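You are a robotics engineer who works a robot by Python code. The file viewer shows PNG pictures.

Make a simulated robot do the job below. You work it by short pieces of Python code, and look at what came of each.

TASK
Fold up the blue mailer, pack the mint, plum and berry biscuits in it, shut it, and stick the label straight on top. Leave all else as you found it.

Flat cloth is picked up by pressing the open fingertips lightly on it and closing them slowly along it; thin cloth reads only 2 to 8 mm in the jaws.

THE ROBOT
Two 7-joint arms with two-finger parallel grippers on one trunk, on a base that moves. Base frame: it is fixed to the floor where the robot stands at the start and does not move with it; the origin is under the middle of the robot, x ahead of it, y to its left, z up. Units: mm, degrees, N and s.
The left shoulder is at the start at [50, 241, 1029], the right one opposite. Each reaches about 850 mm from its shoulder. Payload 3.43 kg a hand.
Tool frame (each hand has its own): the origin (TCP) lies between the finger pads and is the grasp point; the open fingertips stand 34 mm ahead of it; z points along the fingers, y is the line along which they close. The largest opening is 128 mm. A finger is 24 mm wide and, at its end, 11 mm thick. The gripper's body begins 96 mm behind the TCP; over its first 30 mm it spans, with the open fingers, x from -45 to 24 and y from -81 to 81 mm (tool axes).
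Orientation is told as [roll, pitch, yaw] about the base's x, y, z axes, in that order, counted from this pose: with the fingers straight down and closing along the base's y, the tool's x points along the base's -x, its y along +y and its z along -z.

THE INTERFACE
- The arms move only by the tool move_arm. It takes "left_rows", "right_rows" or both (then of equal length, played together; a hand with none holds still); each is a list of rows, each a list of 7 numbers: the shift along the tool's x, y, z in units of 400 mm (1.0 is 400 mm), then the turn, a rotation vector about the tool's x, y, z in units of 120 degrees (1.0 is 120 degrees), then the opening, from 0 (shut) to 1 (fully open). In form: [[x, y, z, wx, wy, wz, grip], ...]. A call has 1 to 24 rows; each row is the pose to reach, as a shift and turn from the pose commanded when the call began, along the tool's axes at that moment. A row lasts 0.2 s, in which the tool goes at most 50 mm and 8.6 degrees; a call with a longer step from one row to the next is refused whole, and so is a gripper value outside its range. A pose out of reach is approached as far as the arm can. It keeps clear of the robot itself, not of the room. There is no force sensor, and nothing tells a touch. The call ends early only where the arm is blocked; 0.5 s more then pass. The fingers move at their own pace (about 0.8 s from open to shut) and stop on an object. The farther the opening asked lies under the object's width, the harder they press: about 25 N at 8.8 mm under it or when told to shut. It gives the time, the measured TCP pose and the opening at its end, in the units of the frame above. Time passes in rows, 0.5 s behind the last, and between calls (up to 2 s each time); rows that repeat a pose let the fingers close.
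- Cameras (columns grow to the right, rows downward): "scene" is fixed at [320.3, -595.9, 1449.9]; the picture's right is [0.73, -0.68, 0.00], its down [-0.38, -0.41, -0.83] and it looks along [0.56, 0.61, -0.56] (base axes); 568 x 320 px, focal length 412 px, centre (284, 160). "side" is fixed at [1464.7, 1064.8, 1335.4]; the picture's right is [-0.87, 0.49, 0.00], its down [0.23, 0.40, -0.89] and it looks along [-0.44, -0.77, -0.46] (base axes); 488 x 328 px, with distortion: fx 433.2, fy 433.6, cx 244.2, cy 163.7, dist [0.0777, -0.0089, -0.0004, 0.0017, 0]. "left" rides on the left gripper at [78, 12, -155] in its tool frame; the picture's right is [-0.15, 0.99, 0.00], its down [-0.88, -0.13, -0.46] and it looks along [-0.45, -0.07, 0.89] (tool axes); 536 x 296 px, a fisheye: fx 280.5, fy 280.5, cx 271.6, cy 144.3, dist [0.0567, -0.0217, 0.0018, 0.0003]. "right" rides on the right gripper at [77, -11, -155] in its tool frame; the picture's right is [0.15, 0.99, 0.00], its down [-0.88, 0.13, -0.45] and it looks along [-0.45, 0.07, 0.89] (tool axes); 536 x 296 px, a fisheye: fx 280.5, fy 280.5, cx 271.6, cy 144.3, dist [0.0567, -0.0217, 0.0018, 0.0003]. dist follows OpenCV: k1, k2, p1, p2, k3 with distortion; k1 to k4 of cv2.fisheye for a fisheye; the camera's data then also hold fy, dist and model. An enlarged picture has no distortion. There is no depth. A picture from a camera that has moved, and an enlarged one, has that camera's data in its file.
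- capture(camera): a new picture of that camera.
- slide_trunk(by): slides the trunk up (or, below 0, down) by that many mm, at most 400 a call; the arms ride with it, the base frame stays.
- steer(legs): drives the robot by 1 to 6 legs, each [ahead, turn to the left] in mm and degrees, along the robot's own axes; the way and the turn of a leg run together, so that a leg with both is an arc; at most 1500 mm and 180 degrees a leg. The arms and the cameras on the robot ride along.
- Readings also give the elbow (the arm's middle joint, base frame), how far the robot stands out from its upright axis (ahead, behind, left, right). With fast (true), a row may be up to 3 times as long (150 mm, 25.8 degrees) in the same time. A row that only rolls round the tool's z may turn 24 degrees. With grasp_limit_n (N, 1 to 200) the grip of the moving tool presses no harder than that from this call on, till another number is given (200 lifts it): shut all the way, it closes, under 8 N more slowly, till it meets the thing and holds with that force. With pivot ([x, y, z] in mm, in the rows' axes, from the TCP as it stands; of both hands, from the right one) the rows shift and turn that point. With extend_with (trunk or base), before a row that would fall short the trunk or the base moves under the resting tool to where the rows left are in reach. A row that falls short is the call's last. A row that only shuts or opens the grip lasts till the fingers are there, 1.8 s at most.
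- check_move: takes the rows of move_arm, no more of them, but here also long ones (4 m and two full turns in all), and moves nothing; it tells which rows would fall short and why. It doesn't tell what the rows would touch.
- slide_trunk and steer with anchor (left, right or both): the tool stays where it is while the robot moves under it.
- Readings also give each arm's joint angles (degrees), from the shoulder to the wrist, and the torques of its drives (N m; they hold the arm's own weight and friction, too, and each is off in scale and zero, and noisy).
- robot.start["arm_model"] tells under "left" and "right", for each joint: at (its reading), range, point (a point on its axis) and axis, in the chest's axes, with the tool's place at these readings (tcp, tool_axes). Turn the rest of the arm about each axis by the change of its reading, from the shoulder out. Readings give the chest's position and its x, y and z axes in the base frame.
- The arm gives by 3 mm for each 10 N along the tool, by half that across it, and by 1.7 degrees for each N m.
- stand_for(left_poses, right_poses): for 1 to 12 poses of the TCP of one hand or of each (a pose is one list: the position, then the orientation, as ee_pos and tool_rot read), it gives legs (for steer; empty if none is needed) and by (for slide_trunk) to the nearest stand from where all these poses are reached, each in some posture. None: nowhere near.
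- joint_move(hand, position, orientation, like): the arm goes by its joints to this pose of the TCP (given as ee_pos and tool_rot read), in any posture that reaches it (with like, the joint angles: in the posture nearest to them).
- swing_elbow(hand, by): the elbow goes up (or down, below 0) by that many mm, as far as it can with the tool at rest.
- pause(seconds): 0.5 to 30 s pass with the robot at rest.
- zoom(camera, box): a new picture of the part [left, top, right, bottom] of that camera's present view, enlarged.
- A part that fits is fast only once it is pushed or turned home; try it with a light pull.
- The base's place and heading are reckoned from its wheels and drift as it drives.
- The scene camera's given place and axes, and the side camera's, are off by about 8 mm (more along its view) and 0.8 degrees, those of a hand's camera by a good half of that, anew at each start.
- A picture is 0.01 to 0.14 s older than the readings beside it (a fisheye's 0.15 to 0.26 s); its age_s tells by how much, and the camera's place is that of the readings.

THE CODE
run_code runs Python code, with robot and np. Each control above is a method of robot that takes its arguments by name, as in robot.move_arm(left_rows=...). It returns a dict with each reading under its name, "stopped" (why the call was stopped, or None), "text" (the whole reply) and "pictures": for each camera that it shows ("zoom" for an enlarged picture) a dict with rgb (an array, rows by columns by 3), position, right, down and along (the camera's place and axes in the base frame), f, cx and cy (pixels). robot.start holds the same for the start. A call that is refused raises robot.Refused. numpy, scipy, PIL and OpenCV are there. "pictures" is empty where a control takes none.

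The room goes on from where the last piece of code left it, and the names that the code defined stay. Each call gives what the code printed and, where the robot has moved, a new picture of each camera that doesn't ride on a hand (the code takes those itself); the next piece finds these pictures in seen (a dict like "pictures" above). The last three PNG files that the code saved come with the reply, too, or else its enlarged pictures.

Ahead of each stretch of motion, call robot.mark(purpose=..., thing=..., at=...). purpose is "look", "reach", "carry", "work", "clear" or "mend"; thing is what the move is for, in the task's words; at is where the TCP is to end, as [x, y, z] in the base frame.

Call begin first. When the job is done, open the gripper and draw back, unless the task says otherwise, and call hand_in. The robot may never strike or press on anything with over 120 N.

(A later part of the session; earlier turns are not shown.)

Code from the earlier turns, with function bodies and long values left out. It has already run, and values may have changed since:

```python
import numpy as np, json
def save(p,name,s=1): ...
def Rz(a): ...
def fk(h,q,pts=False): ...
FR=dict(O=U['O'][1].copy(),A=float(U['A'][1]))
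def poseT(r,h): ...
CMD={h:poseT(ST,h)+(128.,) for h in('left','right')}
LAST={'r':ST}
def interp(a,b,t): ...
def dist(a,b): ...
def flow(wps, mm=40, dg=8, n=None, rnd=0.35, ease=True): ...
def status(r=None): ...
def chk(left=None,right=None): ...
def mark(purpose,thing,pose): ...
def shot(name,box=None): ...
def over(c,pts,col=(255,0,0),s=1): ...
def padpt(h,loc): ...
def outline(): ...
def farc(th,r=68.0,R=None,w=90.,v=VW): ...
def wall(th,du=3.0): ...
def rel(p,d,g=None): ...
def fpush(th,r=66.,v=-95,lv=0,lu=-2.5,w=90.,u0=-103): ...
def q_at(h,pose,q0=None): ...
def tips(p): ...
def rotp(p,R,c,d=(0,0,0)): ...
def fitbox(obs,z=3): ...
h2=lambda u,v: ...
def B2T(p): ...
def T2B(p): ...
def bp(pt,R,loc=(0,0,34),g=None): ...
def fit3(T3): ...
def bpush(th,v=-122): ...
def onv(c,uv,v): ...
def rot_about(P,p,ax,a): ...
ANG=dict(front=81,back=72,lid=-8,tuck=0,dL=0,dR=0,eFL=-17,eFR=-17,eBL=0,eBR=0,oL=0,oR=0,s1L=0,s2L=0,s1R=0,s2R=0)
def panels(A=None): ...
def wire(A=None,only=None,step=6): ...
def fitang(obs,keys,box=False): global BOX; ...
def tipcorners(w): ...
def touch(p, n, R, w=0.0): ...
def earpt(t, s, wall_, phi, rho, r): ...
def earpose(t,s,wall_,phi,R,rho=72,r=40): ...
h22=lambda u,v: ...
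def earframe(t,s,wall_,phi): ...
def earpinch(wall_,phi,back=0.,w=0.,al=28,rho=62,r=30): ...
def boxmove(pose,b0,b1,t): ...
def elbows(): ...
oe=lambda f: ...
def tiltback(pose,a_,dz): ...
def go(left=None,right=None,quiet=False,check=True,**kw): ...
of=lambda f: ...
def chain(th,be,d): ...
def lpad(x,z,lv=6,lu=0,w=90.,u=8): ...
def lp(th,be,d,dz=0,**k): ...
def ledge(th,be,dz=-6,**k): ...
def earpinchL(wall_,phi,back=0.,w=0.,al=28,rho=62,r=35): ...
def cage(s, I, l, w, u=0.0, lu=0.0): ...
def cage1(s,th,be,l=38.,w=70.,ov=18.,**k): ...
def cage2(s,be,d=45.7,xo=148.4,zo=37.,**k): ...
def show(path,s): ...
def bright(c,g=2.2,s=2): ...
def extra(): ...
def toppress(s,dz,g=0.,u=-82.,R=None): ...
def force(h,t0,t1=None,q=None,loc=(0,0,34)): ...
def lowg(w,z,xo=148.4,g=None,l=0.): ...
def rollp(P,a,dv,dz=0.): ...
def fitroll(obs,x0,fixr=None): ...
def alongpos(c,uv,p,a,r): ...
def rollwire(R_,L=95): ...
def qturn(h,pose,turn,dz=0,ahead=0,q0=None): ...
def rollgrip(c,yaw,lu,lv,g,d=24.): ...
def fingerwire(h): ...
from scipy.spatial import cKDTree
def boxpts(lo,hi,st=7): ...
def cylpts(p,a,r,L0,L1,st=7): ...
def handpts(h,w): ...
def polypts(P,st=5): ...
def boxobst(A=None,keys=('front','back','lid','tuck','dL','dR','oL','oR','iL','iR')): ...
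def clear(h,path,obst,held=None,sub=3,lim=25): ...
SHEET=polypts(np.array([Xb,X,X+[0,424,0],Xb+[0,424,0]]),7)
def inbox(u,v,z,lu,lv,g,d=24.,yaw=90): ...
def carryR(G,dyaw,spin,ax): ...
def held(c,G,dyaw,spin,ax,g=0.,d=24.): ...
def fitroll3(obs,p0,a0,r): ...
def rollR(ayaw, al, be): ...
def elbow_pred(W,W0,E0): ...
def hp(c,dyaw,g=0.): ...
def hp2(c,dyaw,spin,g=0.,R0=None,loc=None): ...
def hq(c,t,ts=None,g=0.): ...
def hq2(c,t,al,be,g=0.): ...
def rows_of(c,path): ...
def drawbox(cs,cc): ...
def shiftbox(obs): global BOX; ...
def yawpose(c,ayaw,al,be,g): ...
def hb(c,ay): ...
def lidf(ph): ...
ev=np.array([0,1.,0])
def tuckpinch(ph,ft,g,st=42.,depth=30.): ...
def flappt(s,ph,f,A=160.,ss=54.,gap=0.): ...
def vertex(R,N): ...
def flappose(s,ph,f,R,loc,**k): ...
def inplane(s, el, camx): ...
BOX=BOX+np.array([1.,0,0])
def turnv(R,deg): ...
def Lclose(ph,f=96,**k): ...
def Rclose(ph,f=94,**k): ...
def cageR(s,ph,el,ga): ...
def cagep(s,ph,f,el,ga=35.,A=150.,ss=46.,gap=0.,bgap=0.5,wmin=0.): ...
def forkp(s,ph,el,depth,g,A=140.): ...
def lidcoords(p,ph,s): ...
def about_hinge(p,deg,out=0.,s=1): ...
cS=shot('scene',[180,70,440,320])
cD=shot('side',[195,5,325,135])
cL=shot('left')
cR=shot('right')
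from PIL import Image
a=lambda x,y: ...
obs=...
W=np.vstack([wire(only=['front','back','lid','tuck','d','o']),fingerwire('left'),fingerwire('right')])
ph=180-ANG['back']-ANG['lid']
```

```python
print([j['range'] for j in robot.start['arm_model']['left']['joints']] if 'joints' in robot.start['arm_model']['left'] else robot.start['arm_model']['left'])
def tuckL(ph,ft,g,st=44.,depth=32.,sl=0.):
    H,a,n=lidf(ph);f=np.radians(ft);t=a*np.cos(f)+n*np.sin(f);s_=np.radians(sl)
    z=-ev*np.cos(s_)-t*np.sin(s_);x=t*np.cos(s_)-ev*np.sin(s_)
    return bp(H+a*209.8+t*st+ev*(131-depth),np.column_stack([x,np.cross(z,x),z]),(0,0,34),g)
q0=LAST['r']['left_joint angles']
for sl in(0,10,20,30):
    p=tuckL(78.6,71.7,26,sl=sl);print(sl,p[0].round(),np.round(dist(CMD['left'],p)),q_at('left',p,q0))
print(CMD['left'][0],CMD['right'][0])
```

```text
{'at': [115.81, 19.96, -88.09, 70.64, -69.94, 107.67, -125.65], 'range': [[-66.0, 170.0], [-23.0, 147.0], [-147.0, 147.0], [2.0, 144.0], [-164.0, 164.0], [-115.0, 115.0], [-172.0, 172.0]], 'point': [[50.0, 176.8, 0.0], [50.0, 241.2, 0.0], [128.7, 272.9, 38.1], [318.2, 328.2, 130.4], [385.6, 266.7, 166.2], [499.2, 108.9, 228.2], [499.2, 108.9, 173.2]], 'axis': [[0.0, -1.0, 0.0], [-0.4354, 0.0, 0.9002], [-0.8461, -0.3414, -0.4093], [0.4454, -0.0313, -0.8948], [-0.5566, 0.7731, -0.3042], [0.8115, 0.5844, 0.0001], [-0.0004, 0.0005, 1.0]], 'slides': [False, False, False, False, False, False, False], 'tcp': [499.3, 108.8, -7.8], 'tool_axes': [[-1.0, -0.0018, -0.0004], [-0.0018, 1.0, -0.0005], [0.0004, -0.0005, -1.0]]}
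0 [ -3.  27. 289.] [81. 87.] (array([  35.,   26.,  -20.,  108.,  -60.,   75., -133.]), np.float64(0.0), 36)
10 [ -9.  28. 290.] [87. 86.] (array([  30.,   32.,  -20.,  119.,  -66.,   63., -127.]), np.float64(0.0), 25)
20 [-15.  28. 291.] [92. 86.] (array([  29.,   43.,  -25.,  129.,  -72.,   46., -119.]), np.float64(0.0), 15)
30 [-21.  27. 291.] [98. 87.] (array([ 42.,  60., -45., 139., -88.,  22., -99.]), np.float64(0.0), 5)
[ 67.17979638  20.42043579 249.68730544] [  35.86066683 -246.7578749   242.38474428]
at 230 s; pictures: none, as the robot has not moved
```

```python
ph=180-ANG['back']-ANG['lid'];ft=ANG['tuck']
vB=Rz(BOX[2])@ev
P0=CMD['left'];P2=tuckL(ph,ft,28,depth=-22)
m=interp(P0,P2,0.3);P1=(m[0]+vB*42+[0,0,8],m[1],46.)
m=interp(P0,P2,0.75);P1b=(m[0]+vB*24+[0,0,8],m[1],32.)
pl=flow([P0,P1,P1b,P2])
for f in(58,85):
    ob=boxobst({'dL':f},keys=('lid','tuck','dL'));clear('left',pl[3:],ob)
for p in pl: print(p[0].round(),lidcoords(p,ph,1))
chk(left=pl)
```

```text
clearance {('fingers', 'lid'): (18.5, 0.0), ('fingers', 'dL'): (4.4, 6.3), ('fingers', 'tuck'): (23.3, 0.7)}
clearance {('fingers', 'lid'): (18.5, 0.0), ('fingers', 'dL'): (16.3, 8.0), ('fingers', 'tuck'): (23.3, 0.7)}
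[ 66.  31. 253.] [(162, 33, 12), (160, 23, 7), (154, -25, -19), (152, -35, -24)]
[ 64.  49. 259.] [(164, 35, 26), (164, 25, 21), (165, -21, -3), (165, -31, -8)]
[ 61.  66. 265.] [(167, 36, 39), (169, 26, 34), (176, -16, 13), (177, -26, 8)]
[ 57.  76. 270.] [(170, 37, 45), (173, 28, 41), (186, -11, 21), (189, -21, 17)]
[ 52.  81. 274.] [(173, 38, 46), (178, 29, 42), (195, -6, 25), (199, -15, 21)]
[ 46.  83. 278.] [(177, 39, 44), (182, 31, 40), (203, 0, 26), (209, -8, 22)]
[ 40.  85. 281.] [(181, 40, 41), (188, 33, 38), (211, 6, 27), (218, -1, 24)]
[ 34.  86. 285.] [(186, 42, 38), (194, 35, 36), (219, 13, 27), (227, 6, 25)]
[ 27.  86. 287.] [(190, 43, 34), (199, 37, 32), (225, 20, 26), (234, 14, 25)]
[ 20.  84. 288.] [(194, 46, 28), (204, 41, 26), (230, 27, 23), (240, 22, 22)]
[ 12.  81. 289.] [(198, 48, 21), (208, 45, 20), (235, 34, 19), (245, 30, 19)]
[ 10.  79. 289.] [(200, 50, 18), (210, 46, 18), (237, 37, 18), (247, 34, 18)]
12 rows: every row is in reach
at 230 s; pictures: scene, side
```

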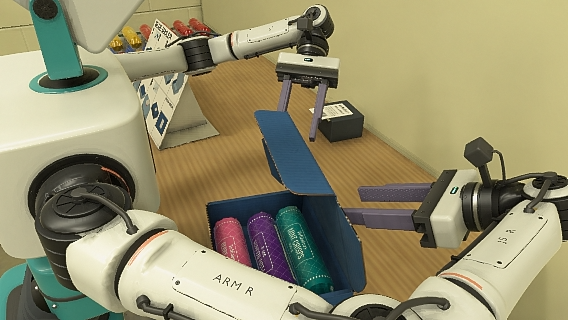

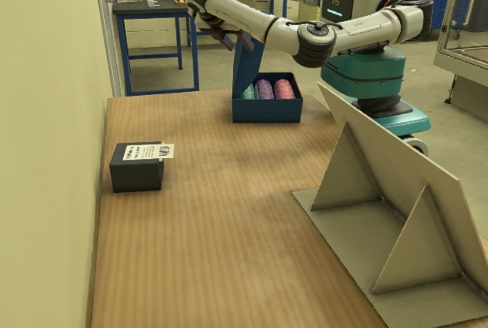

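```python
print(elbows())
def armpts(h,pose,q0=None):
    r=LAST['r'];q,e,m=q_at(h,pose,q0);p,R,ax,pp=fk(h,q,True)
    cp=(np.array(r['chest position'])-FR['O'])@Rz(FR['A']);Rc=Rz(FR['A']).T@np.array(r['chest axes']).T
    return q,(pp@Rc.T+cp)
m=interp(P0,P2,0.3);P1=(m[0]+vB*42+[0,0,16],m[1],46.)
m=interp(P0,P2,0.75);P1b=(m[0]+vB*26+[0,0,14],m[1],32.)
pl=flow([P0,P1,P1b,P2])
clear('left',pl[3:],boxobst({'dL':58},keys=('lid','tuck','dL')))
q=None;Ts=cKDTree(SHEET)
for p in [P0]+pl:
    q,pp=armpts('left',p,q);L=np.vstack([np.linspace(pp[1],pp[3],10),np.linspace(pp[3],pp[5],10)])
    print(q,pp[3].round(),pp[5].round(),Ts.query(L)[0].min().round())
```

```text
[array([-35., 334., 306.]), array([-161., -484.,  333.])]
clearance {('fingers', 'lid'): (19.2, 0.0), ('fingers', 'tuck'): (23.5, 0.3), ('fingers', 'dL'): (6.3, 6.7)}
[ 95.  22. -87.  64. -37.  93. -82.] [-41. 349. 362.] [193. 163. 396.] 155.0
[ 96.  25. -87.  69. -36.  90. -86.] [-46. 365. 367.] [180. 170. 405.] 150.0
[ 94.  32. -84.  75. -36.  87. -90.] [-61. 399. 356.] [168. 210. 402.] 129.0
[ 91.  37. -80.  79. -37.  85. -96.] [-75. 423. 343.] [158. 240. 398.] 116.0
[  88.   41.  -75.   84.  -38.   82. -101.] [-87. 441. 332.] [141. 258. 401.] 108.0
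[  83.   44.  -69.   88.  -39.   80. -106.] [-99. 454. 314.] [128. 273. 394.] 98.0
[  76.   46.  -61.   92.  -40.   78. -110.] [-110.  463.  290.] [114. 286. 384.] 87.0
[  68.   47.  -52.   95.  -42.   76. -115.] [-123.  468.  263.] [103. 301. 372.] 79.0
[  59.   46.  -42.   98.  -45.   76. -119.] [-133.  466.  232.] [ 92. 310. 357.] 75.0
[  49.   42.  -31.  100.  -48.   78. -123.] [-144.  452.  193.] [ 84. 315. 334.] 75.0
[  42.   37.  -22.  102.  -52.   79. -127.] [-152.  432.  160.] [ 75. 317. 321.] 81.0
[  36.   31.  -16.  104.  -55.   81. -133.] [-161.  407.  129.] [ 67. 309. 300.] 94.0
[  34.   28.  -13.  104.  -56.   82. -135.] [-164.  393.  118.] [ 66. 309. 292.] 101.0
at 230 s; pictures: none, as the robot has not moved
```

```python
SL=8.
P2=tuckL(ph,ft,28,depth=-22,sl=SL);P2=rel(P2,[0,0,2])
m=interp(P0,P2,0.3);P1=(m[0]+vB*42+[0,0,16],m[1],46.)
m=interp(P0,P2,0.72);P1b=(m[0]+vB*28+[0,0,14],m[1],32.)
pl=flow([P0,P1,P1b,P2])
clear('left',pl[3:],boxobst({'dL':58},keys=('lid','tuck','dL')))
mark('mend','lid of the mailer (hold it by its tuck)',tuckL(ph,ft,0,sl=SL))
go(left=pl)
def look(keys=('front','back','lid','tuck','d','o'),sb=[180,70,440,320],db=[195,5,325,135],w=True):
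    global cS,cD,cL,cR
    cS=shot('scene',sb);cD=shot('side',db);cL=shot('left');cR=shot('right');draw(keys,w)
def draw(keys=('front','back','lid','tuck','d','o'),w=True):
    W=np.vstack([wire(only=keys,step=9),fingerwire('left'),fingerwire('right')]) if w else None
    Image.fromarray(over(cS,W,s=2)).save('/tmp/a.png');Image.fromarray(over(cD,W,s=2)).save('/tmp/b.png')
    Image.fromarray(np.vstack([over(cL,W,s=2),over(cR,W,s=2)])).save('/tmp/c.png')
ANG['dL']=58;look()
```

```text
clearance {('fingers', 'lid'): (19.7, 0.0), ('fingers', 'tuck'): (24.1, 0.3), ('fingers', 'dL'): (8.0, 6.7)}
left tcp [  3.9  83.2 294.8] dev [-1.   2.9  3. ] rot [-0.1  0.3  0.3] w 28.6 q [35, 47, -25, 113, -46, 62, -140] tq [8.22, 6.43, 3.99, 3.96, 0.93, -0.2, -0.03]
right tcp [  36.9 -249.3  245.6] dev [ 1.1 -2.5  3.3] rot [0.3 0.3 0.1] w 56.0 q [89, 59, -87, 72, -26, 104, -94] tq [11.96, -0.04, 7.05, 0.23, 1.27, 0.04, 0.06]
chest [-385.2   11.2  335. ] t 233.1
elbows [array([-196.,  473.,  164.]), array([-164., -487.,  332.])]
at 233 s; pictures: scene, side, a.png, b.png, c.png
```

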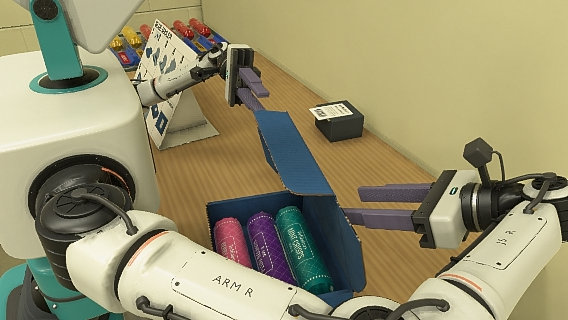

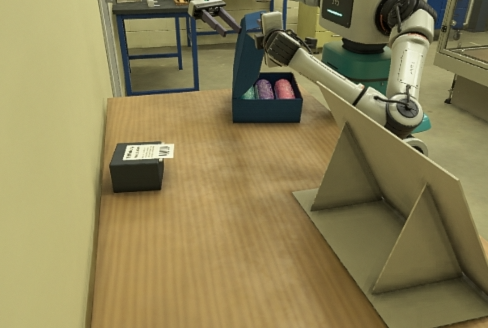

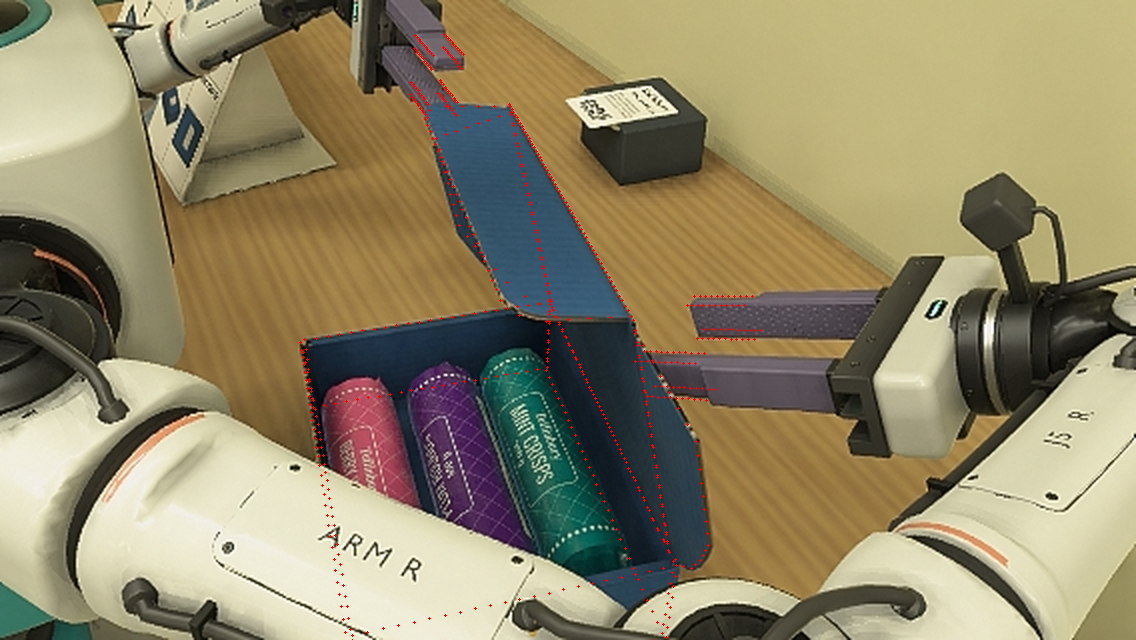

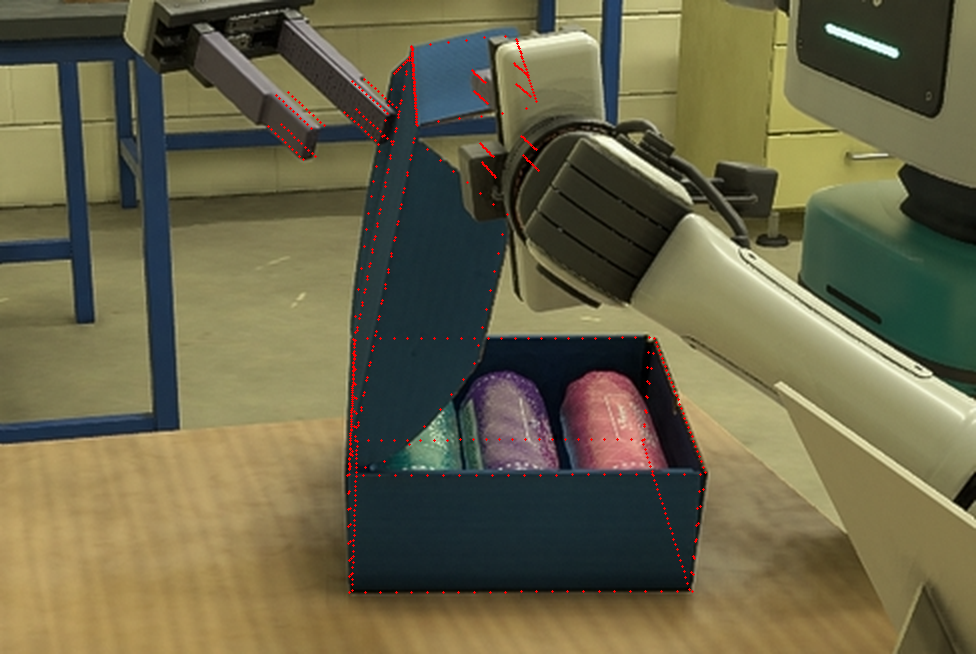

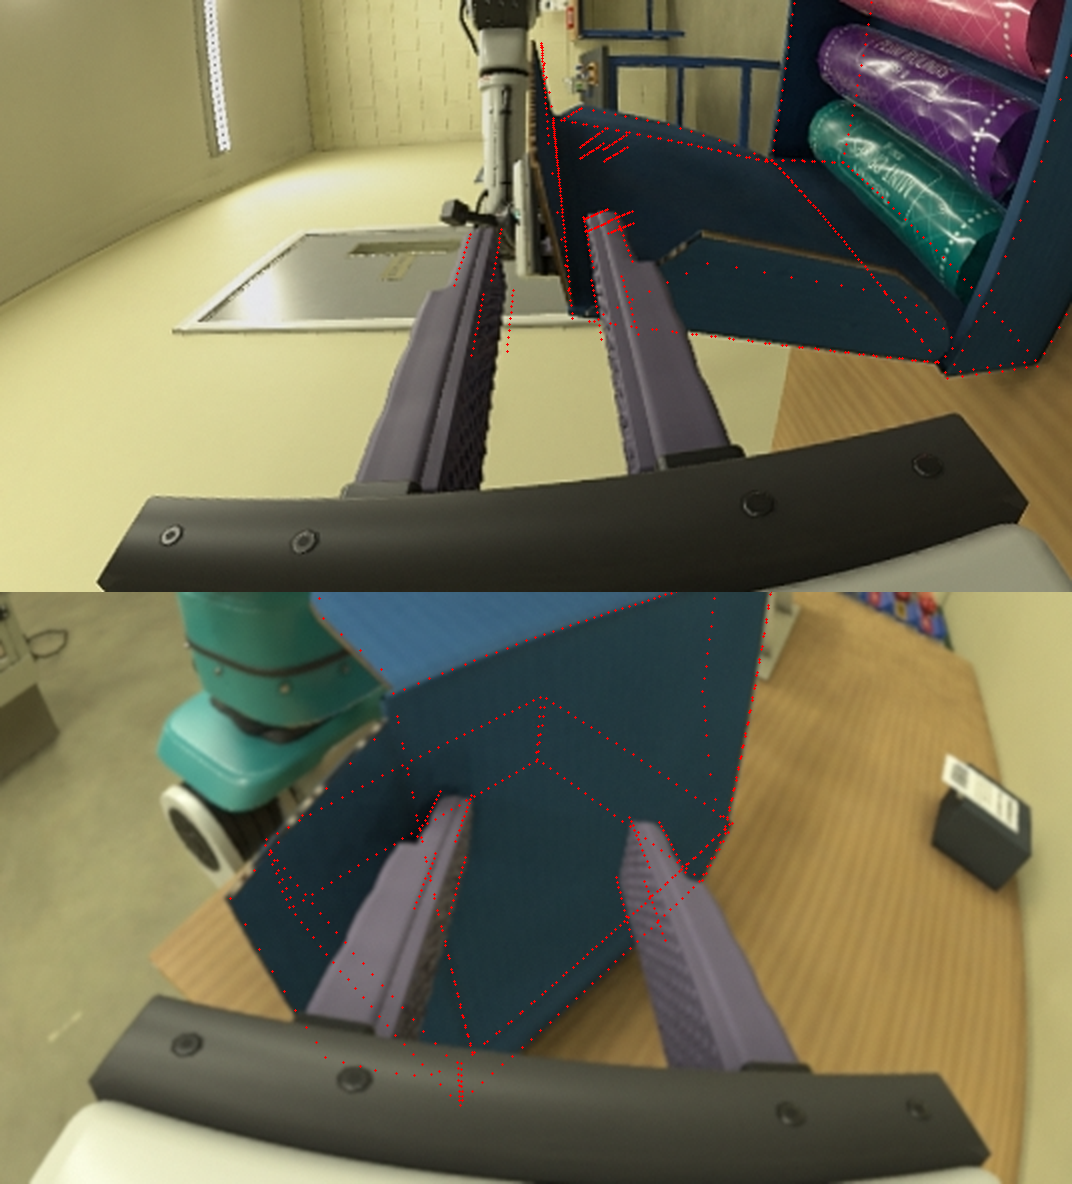

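```python
obs=[(cL,a(702,232),'dL',6),(cL,a(897,275),'dL',5),(cS,a(457,233),'dL',5),(cL,a(572,316),'lid',2),(cL,a(548,117),'lid',1),(cS,a(634,320),'lid',1),(cS,a(508,107),'lid',2),(cD,a(416,125),'lid',2),(cS,a(426,110),'tuck',5),(cL,a(535,43),'tuck',3)]
ANG['dL']=85;fitang(obs,['lid','dL','tuck'])
z1=shot('left',[420,110,536,200]);z2=shot('side',[236,85,276,112]);z3=shot('left',[230,60,380,190])
save(z1,'/tmp/a.png',2);Image.fromarray(over(z2,wire(only=['d','o','back'],step=3),s=2)).save('/tmp/b.png');save(z3,'/tmp/c.png',2)
```

```text
{'lid': 12.1, 'dL': 67.7, 'tuck': 69.7} [-56.1 -97.  -13.8] [ 2.1  1.1  2.1 -2.7 -1.   0.9  0.6  1.7  3.7  1.1 -0.5  0.6  0.7 -2.2
  1.1  0.6  2.9 -1.8  2.6  0.1]
at 233 s; pictures: a.png, b.png, c.png
```

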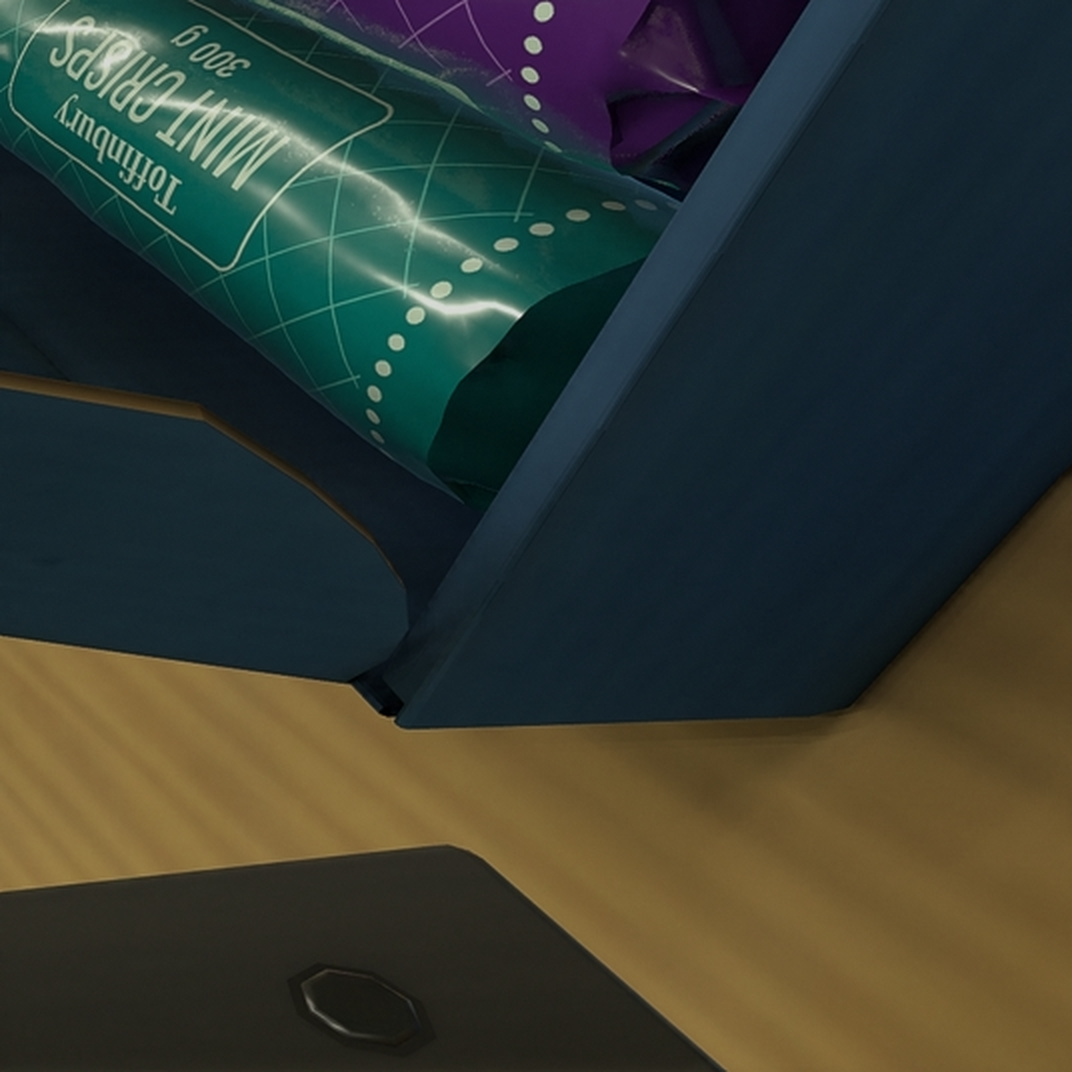

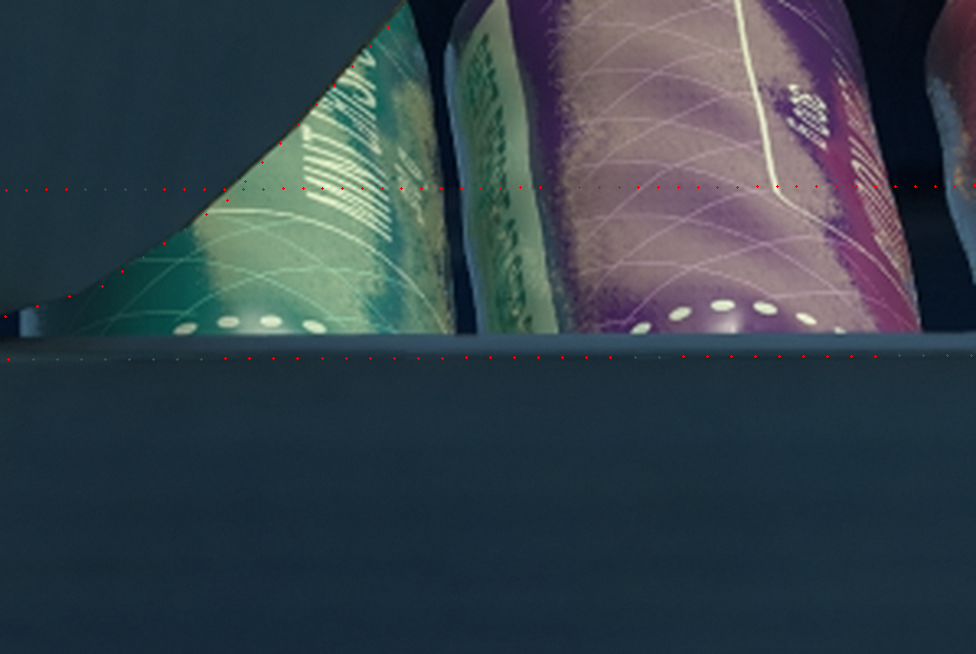

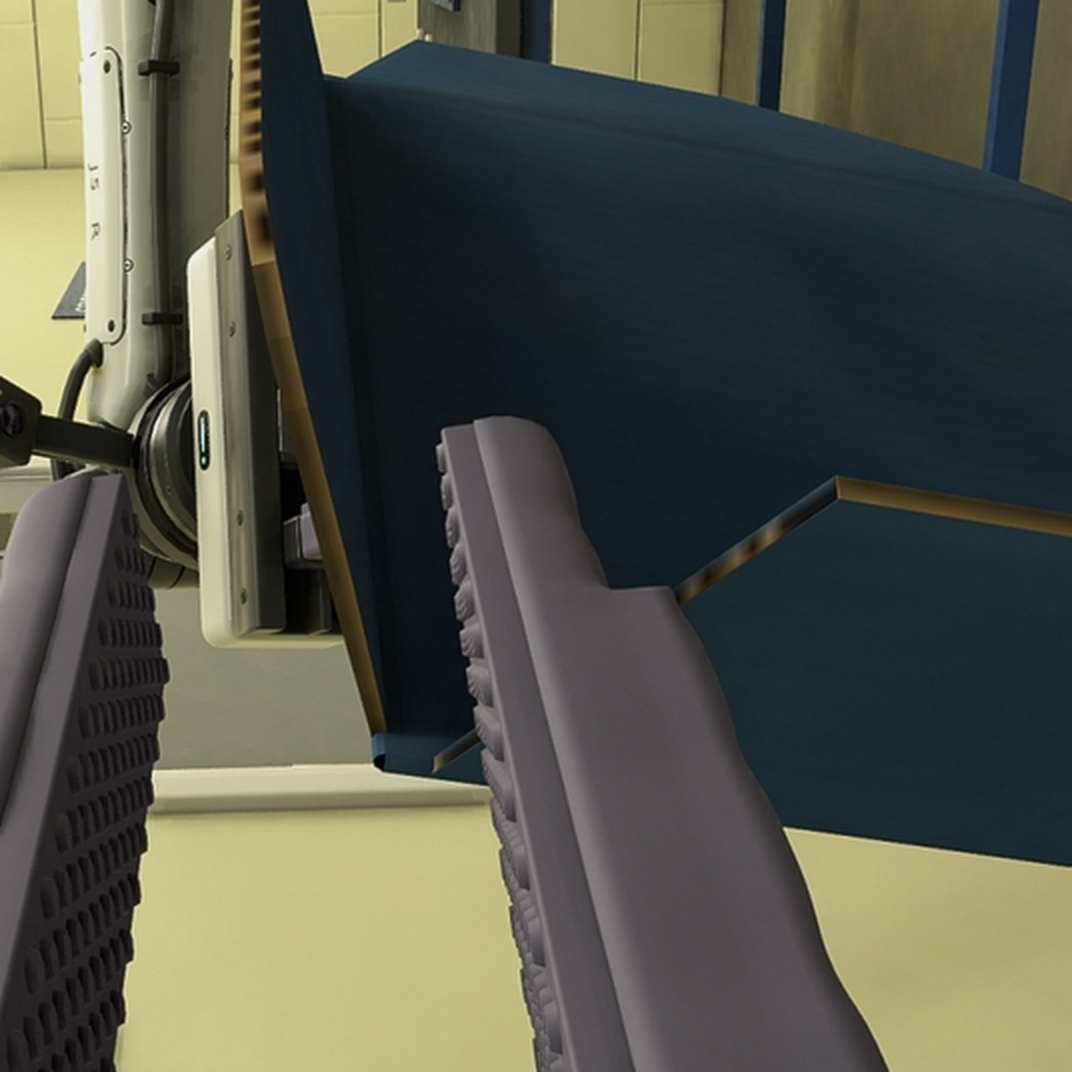

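```python
ph=180-ANG['back']-ANG['lid'];ft=71.
off=np.array([1.,-2.,-2.])
Pg=rel(tuckL(ph,ft,28,depth=32,sl=SL),off)
pl=flow([CMD['left'],Pg],mm=25)
clear('left',pl,boxobst(keys=('lid','tuck','dL')))
PH=86.
def rsweep(ph,fs,el=25.,**k): return [cagep(-1,ph,f,el,**k) for f in fs]
R0_=CMD['right'];Rs=cagep(-1,PH,-5,25.,gap=8.,wmin=56.)
print(lidcoords(Rs,PH,-1),Rs[0].round(),dist(R0_,Rs))
q=None
for p in [Rs]+rsweep(PH,[10,30,50,70,90,100],wmin=56.):
    q,e,m_=q_at('right',p,q);print(q,e,m_,lidcoords(p,PH,-1),round(p[2]))
mark('reach','tuck of the lid (to hold the lid)',Pg)
if go(left=pl): go(left=[rel(Pg,[0,0,0],0.)])
```

```text
clearance {('fingers', 'tuck'): (11.0, 3.0), ('fingers', 'dL'): (5.3, 1.7)}
[(150, -79, 2), (150, -70, 9), (150, -24, 41), (150, -15, 47)] [  55. -315.  246.] (np.float64(70.85232027775842), np.float64(7.582292691826254))
[  92.   62.  -89.   63.  -28.  108. -100.] 0.0 7 [(150, -79, 2), (150, -70, 9), (150, -24, 41), (150, -15, 47)] 56
[ 90.  66. -87.  70. -29. 106. -98.] 0.0 9 [(150, -59, 5), (150, -50, 11), (150, -4, 43), (150, 5, 49)] 56
[ 88.  70. -84.  76. -29. 104. -97.] 0.0 11 [(150, -43, 2), (150, -34, 8), (150, 12, 40), (150, 21, 46)] 56
[ 86.  72. -82.  81. -29. 101. -95.] 0.0 14 [(150, -28, -7), (150, -19, -1), (150, 27, 31), (150, 36, 37)] 56
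[ 84.  73. -80.  85. -29.  99. -93.] 0.0 16 [(150, -18, -19), (150, -9, -13), (150, 37, 19), (150, 46, 25)] 56
[ 83.  72. -78.  88. -29.  96. -91.] 0.0 19 [(150, -14, -34), (150, -5, -28), (150, 42, 5), (150, 51, 11)] 57
[ 82.  72. -78.  88. -30.  95. -91.] 0.0 20 [(150, -14, -43), (150, -5, -37), (150, 43, -3), (150, 52, 3)] 58
left tcp [ -8.3  27.1 291. ] dev [-1.   1.2  2.8] rot [-0.   0.3 -0.5] w 28.6 q [38, 41, -32, 117, -53, 55, -135] tq [8.19, 5.69, 3.5, 5.26, 0.8, -0.29, -0.13]
right tcp [  36.9 -249.2  245.6] dev [ 1.  -2.5  3.3] rot [0.3 0.3 0. ] w 56.0 q [89, 59, -87, 72, -26, 104, -94] tq [11.74, -0.34, 6.97, 0.17, 1.19, 0.1, 0.02]
chest [-385.2   11.2  335. ] t 234.3
elbows [array([-173.,  448.,  158.]), array([-164., -487.,  332.])]
left tcp [ -7.9  26.4 290.5] dev [-0.6  0.4  2.3] rot [0.  0.8 0.2] w 2.1 q [38, 42, -32, 117, -54, 54, -134] tq [9.36, 4.67, 5.39, 5.84, 1.59, -0.85, -0.26]
right tcp [  37.3 -249.2  245.7] dev [ 1.4 -2.4  3.4] rot [ 0.3  0.3 -0.1] w 55.8 q [89, 59, -87, 72, -26, 104, -94] tq [11.64, -0.48, 6.75, 0.51, 1.02, 0.14, 0.05]
chest [-384.9   11.2  335. ] t 235.6
elbows [array([-171.,  450.,  157.]), array([-164., -487.,  332.])]
at 236 s; pictures: scene, side
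```

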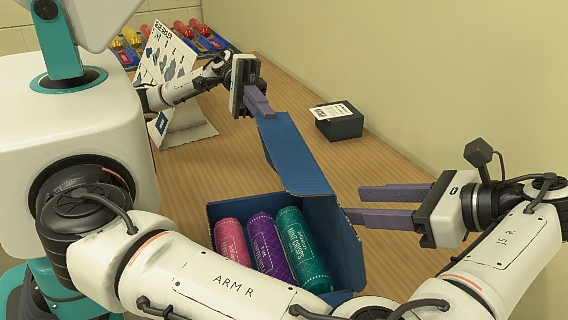

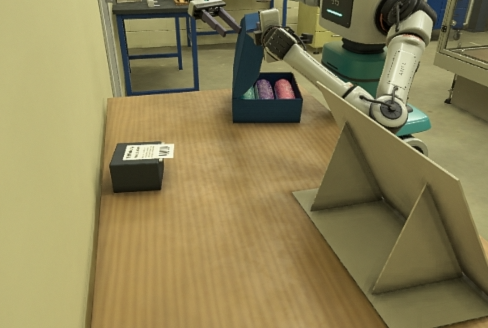

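```python
Lp=CMD['left']
L1=about_hinge(Lp,PH-ph)
print((L1[0]-Lp[0]).round(1), (tuckL(PH,ft,0,sl=SL)[0]-tuckL(ph,ft,0,sl=SL)[0]).round(1))
L1=rel(Lp,tuckL(PH,ft,0,sl=SL)[0]-tuckL(ph,ft,0,sl=SL)[0])
ft=ft+(PH-ph)
L1=rel(Lp,tuckL(PH,ft,0,sl=SL)[0]-tuckL(ph,71.,0,sl=SL)[0]);print((L1[0]-Lp[0]).round(1),dist(tuckL(PH,ft,0,sl=SL),tuckL(ph,71.,0,sl=SL)))
H_,a_,n_=lidf(PH);nT=Rz(BOX[2])@n_
Rm=interp(CMD['right'],Rs,0.45);Rm=(Rm[0]-nT*16,Rm[1],56.)
roff=np.array([-1.,1.5,-3.])
Rs_=rel(Rs,roff)
pr=flow([CMD['right'],Rm,Rs_],mm=24)
pl=flow([Lp,L1],n=len(pr))
for p,l in zip(pr,pl): print(lidcoords(p,PH,-1)[2:],(l[0]-Lp[0]).round())
mark('work','right dust flap of the lid (fold it in)',cagep(-1,PH,45,25.,wmin=56.))
if go(left=pl,right=pr,quiet=True):
    go(right=[rel(p,roff) for p in rsweep(PH,[3,13,24,35,45],wmin=56.)])
ANG['lid']=180-ANG['back']-PH;ANG['tuck']=ft;ANG['dR']=45;look()
```

```text
[27.3 -6.7  9.7] [27.5 -6.8  9.9]
[26.3 -6.5  3.7] (np.float64(27.349623532748392), np.float64(1.1401574484217195e-14))
[(151, 4, -10), (152, 13, -3)] [ 4. -1.  1.]
[(151, -10, 1), (152, -1, 8)] [11. -3.  1.]
[(150, -20, 16), (150, -11, 22)] [17. -4.  2.]
[(148, -22, 33), (148, -13, 39)] [24. -6.  3.]
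[(147, -23, 40), (147, -14, 46)] [26. -6.  4.]
left tcp [ 17.3  22.1 293.6] dev [-1.8  2.6  1.7] rot [ 0.1  0.5 -1.2] w 2.1 q [42, 38, -34, 110, -53, 58, -136] tq [10.02, 4.38, 5.19, 3.61, 0.74, -1.41, -0.22]
right tcp [   9.5 -298.9  243.1] dev [-0.1 -3.7  3. ] rot [ 0.4  0.2 -0.2] w 55.7 q [90, 71, -87, 79, -28, 102, -96] tq [9.28, -1.4, 7.04, 1.0, 1.42, 0.52, 0.1]
chest [-385.1   11.1  335.1] t 239.2
elbows [array([-150.,  432.,  161.]), array([-216., -518.,  333.])]
at 239 s; pictures: scene, side, a.png, b.png, c.png
```

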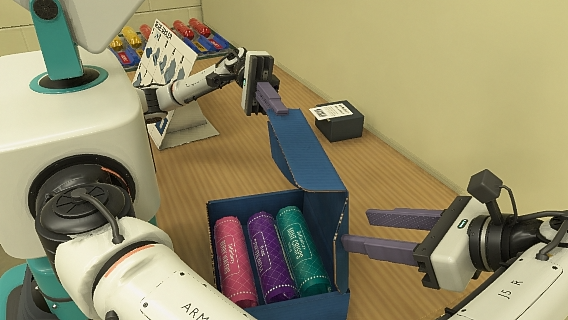

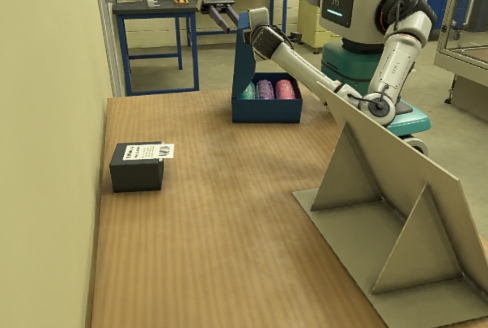

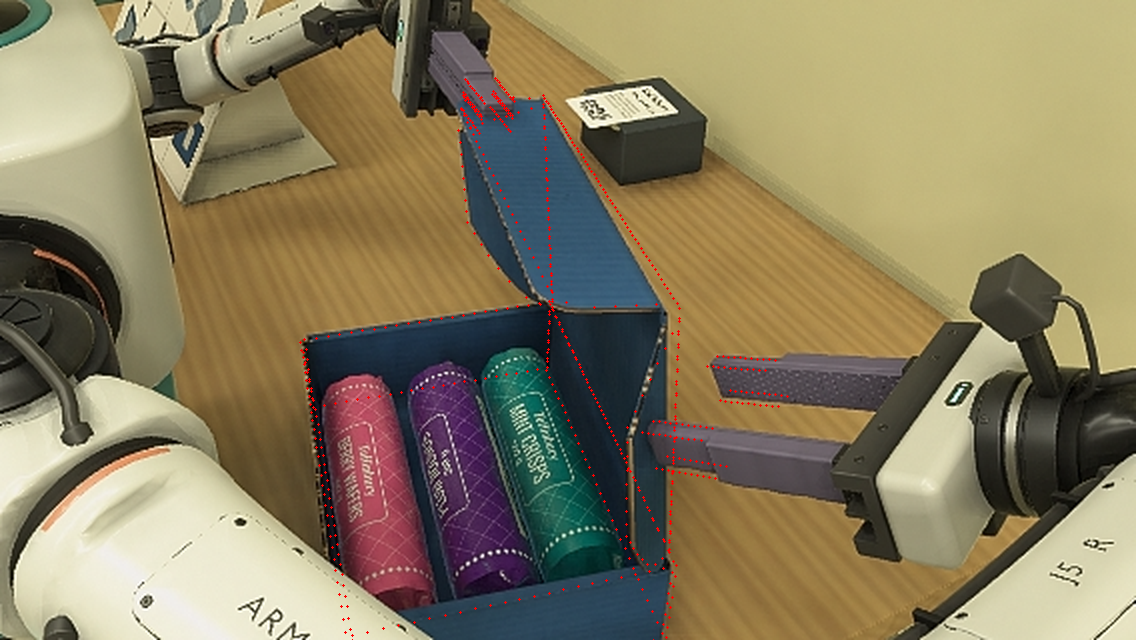

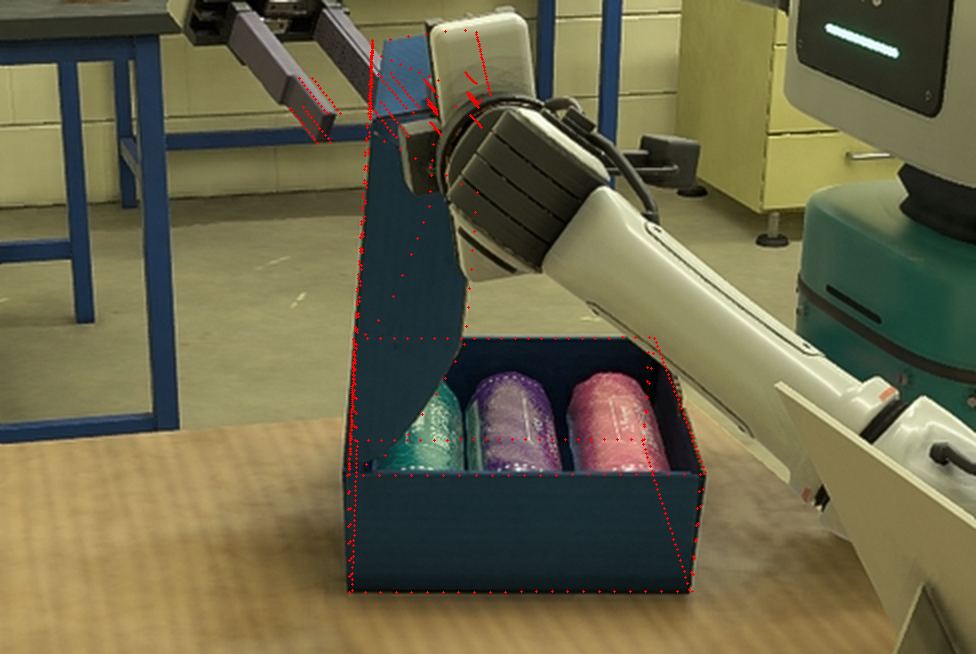

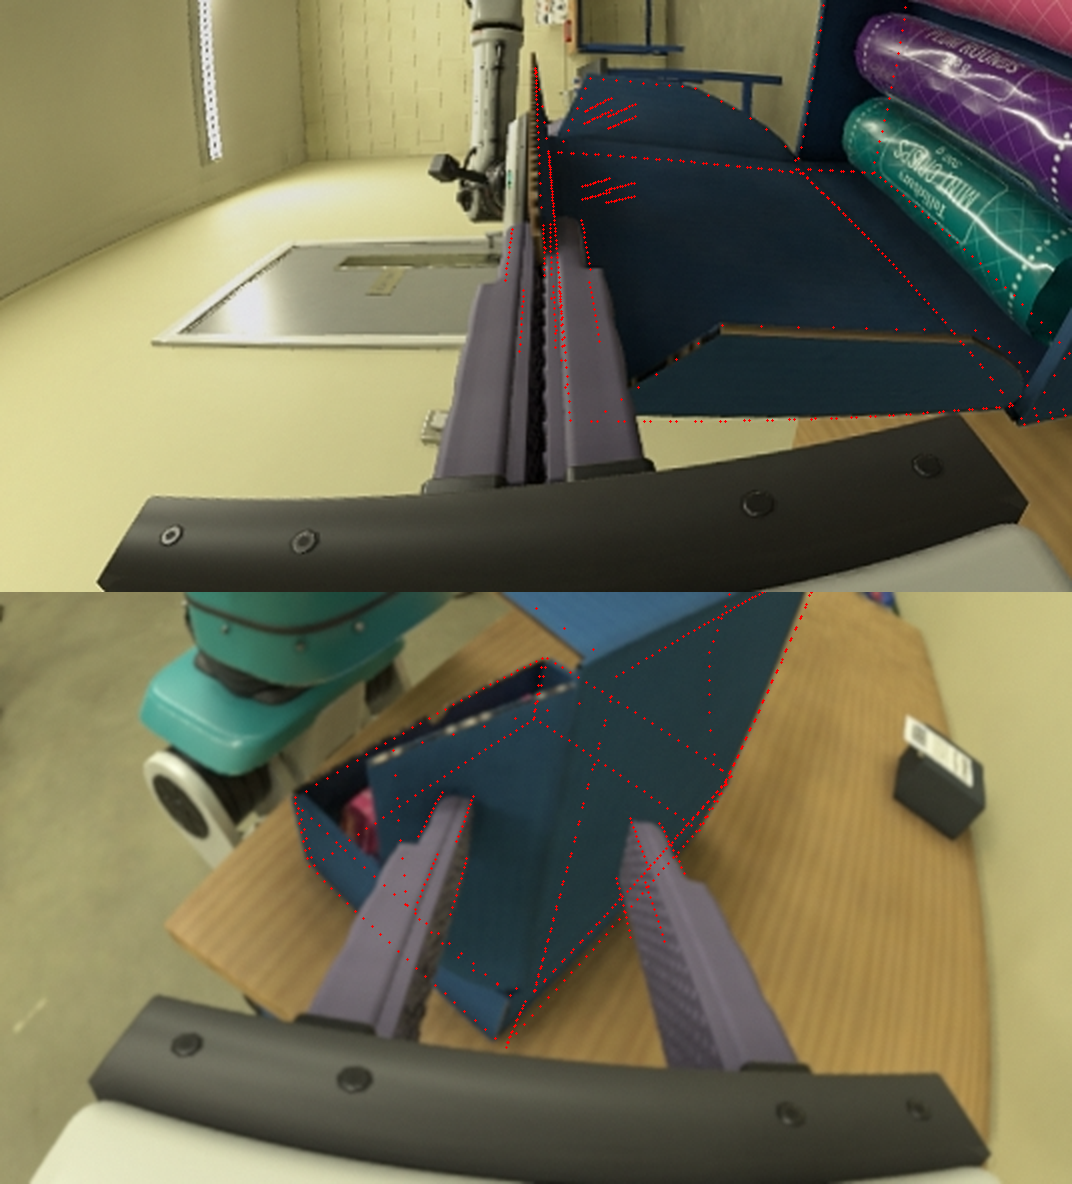

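```python
obs=[(cD,a(349,591),'floor',2),(cD,a(691,590),'floor',3),(cD,a(706,472),'front',2),
(cS,a(303,338),'front',2),(cS,a(664,310),'lid',1),(cS,a(541,100),'lid',2),(cS,a(633,548),'dR',5),(cS,a(631,432),'dR',6),(cS,a(669,566),'back',1),
(cR,a(580,74),'lid',1),(cR,a(368,168),'dR',6),(cR,a(293,204),'front',1),(cR,a(497,447),'floor',1),(cL,a(722,328),'dL',6),(cL,a(587,76),'dR',6),(cS,a(468,222),'dL',5),(cS,a(556,308),'tuck',2)]
ANG['dR']=30;fitang(obs,['lid','dL','dR','back','front','tuck'],box=True)
ph=180-ANG['back']-ANG['lid'];print(ph,lidcoords(poseT(LAST['r'],'right')+(56,),ph,-1));draw()
```

```text
{'lid': 4.4, 'dL': 64.6, 'dR': 36.1, 'back': 90.2, 'front': 86.6, 'tuck': 78.7} [-58.7 -97.3 -15. ] [ 1.6 -0.1 -1.   1.3 -1.5  0.7 -0.6  2.8  2.5  2.9 -0.3 -1.4 -1.3  0.9
 -0.1  6.2 -2.   1.2  7.4  0.3  1.7  0.8  0.5 -2.  -1.2  3.6  3.4 -0.1
  1.3 -0.9 -0.   0.3 -2.6 -0.2]
85.39249045862849 [(149, -39, -6), (149, -30, 1), (150, 15, 33), (150, 24, 40)]
at 239 s; pictures: a.png, b.png, c.png
```

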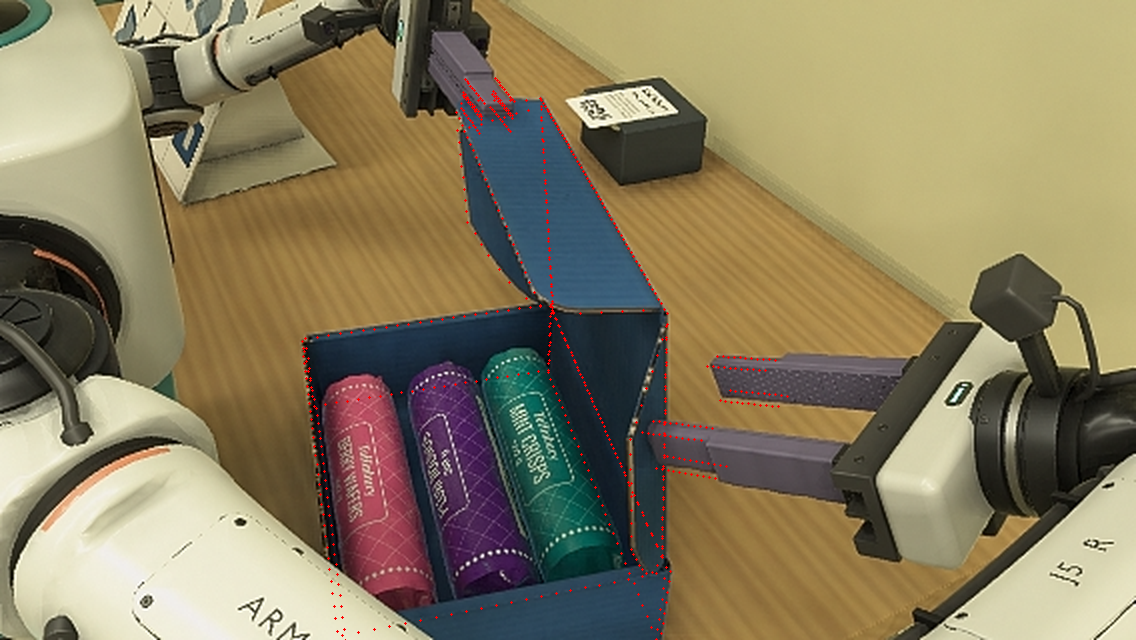

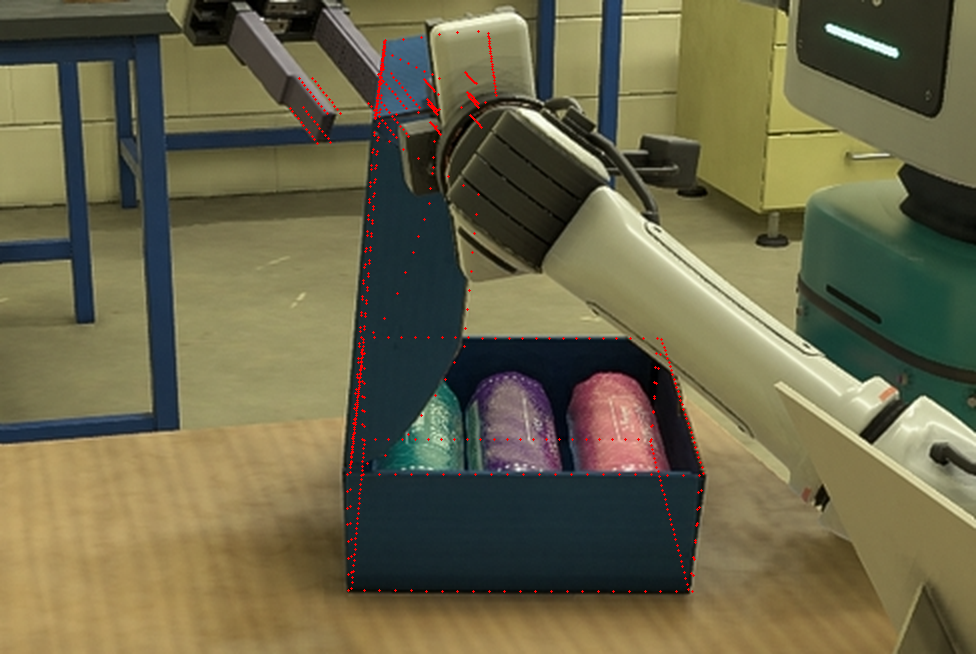

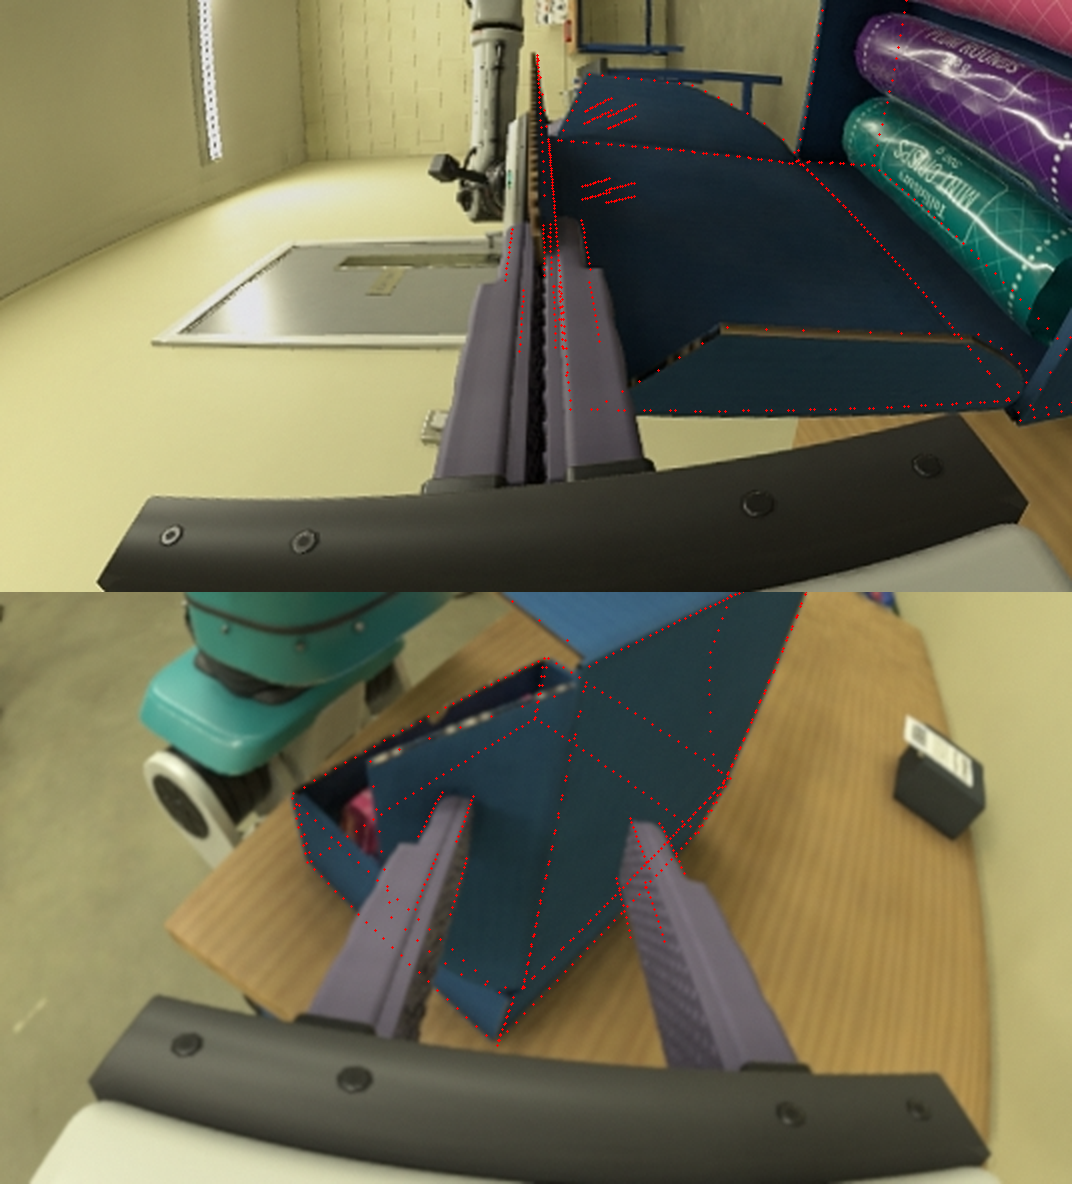

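```python
ph=85.6
pr=[rel(cagep(-1,ph,f,25.,wmin=56.,bgap=2.),roff+[0,1,0]) for f in [46,58,71,84,96,108,117,119,108,97]]
for p in pr: print(lidcoords(rel(p,-roff),ph,-1),round(p[2]))
mark('work','right dust flap of the lid (fold it in)',pr[-1])
go(right=pr)
ANG['dR']=96;look()
```

```text
[(150, -31, -6), (150, -22, 0), (150, 24, 32), (150, 33, 39)] 56
[(150, -23, -13), (150, -14, -7), (150, 32, 25), (150, 41, 32)] 56
[(150, -18, -21), (150, -9, -15), (150, 37, 17), (150, 46, 24)] 56
[(150, -15, -31), (150, -6, -25), (150, 41, 8), (150, 50, 15)] 57
[(150, -15, -42), (150, -6, -35), (150, 43, -1), (150, 52, 5)] 59
[(150, -15, -51), (150, -6, -45), (150, 42, -11), (150, 51, -5)] 59
[(150, -15, -57), (150, -6, -51), (150, 41, -18), (150, 50, -12)] 57
[(150, -15, -59), (150, -6, -52), (150, 40, -20), (150, 49, -14)] 56
[(150, -15, -51), (150, -6, -45), (150, 42, -11), (150, 51, -5)] 59
[(150, -15, -42), (150, -6, -36), (150, 43, -2), (150, 52, 4)] 60
left tcp [ 18.9  21.  294.8] dev [-0.2  1.5  2.9] rot [ 0.3  0.4 -0.5] w 2.1 q [42, 38, -33, 110, -53, 57, -135] tq [9.91, 4.05, 4.33, 6.26, 1.25, -0.8, -0.27]
right tcp [  -7.9 -256.3  241.6] dev [-0.8 -0.1  2.8] rot [0.2 0.3 0.2] w 59.9 q [91, 74, -88, 91, -27, 93, -92] tq [9.05, -1.57, 7.65, -0.25, 1.29, -0.56, 0.13]
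chest [-386.3   10.8  335.5] t 242.0
elbows [array([-153.,  433.,  162.]), array([-232., -523.,  337.])]
at 242 s; pictures: scene, side, a.png, b.png, c.png
```

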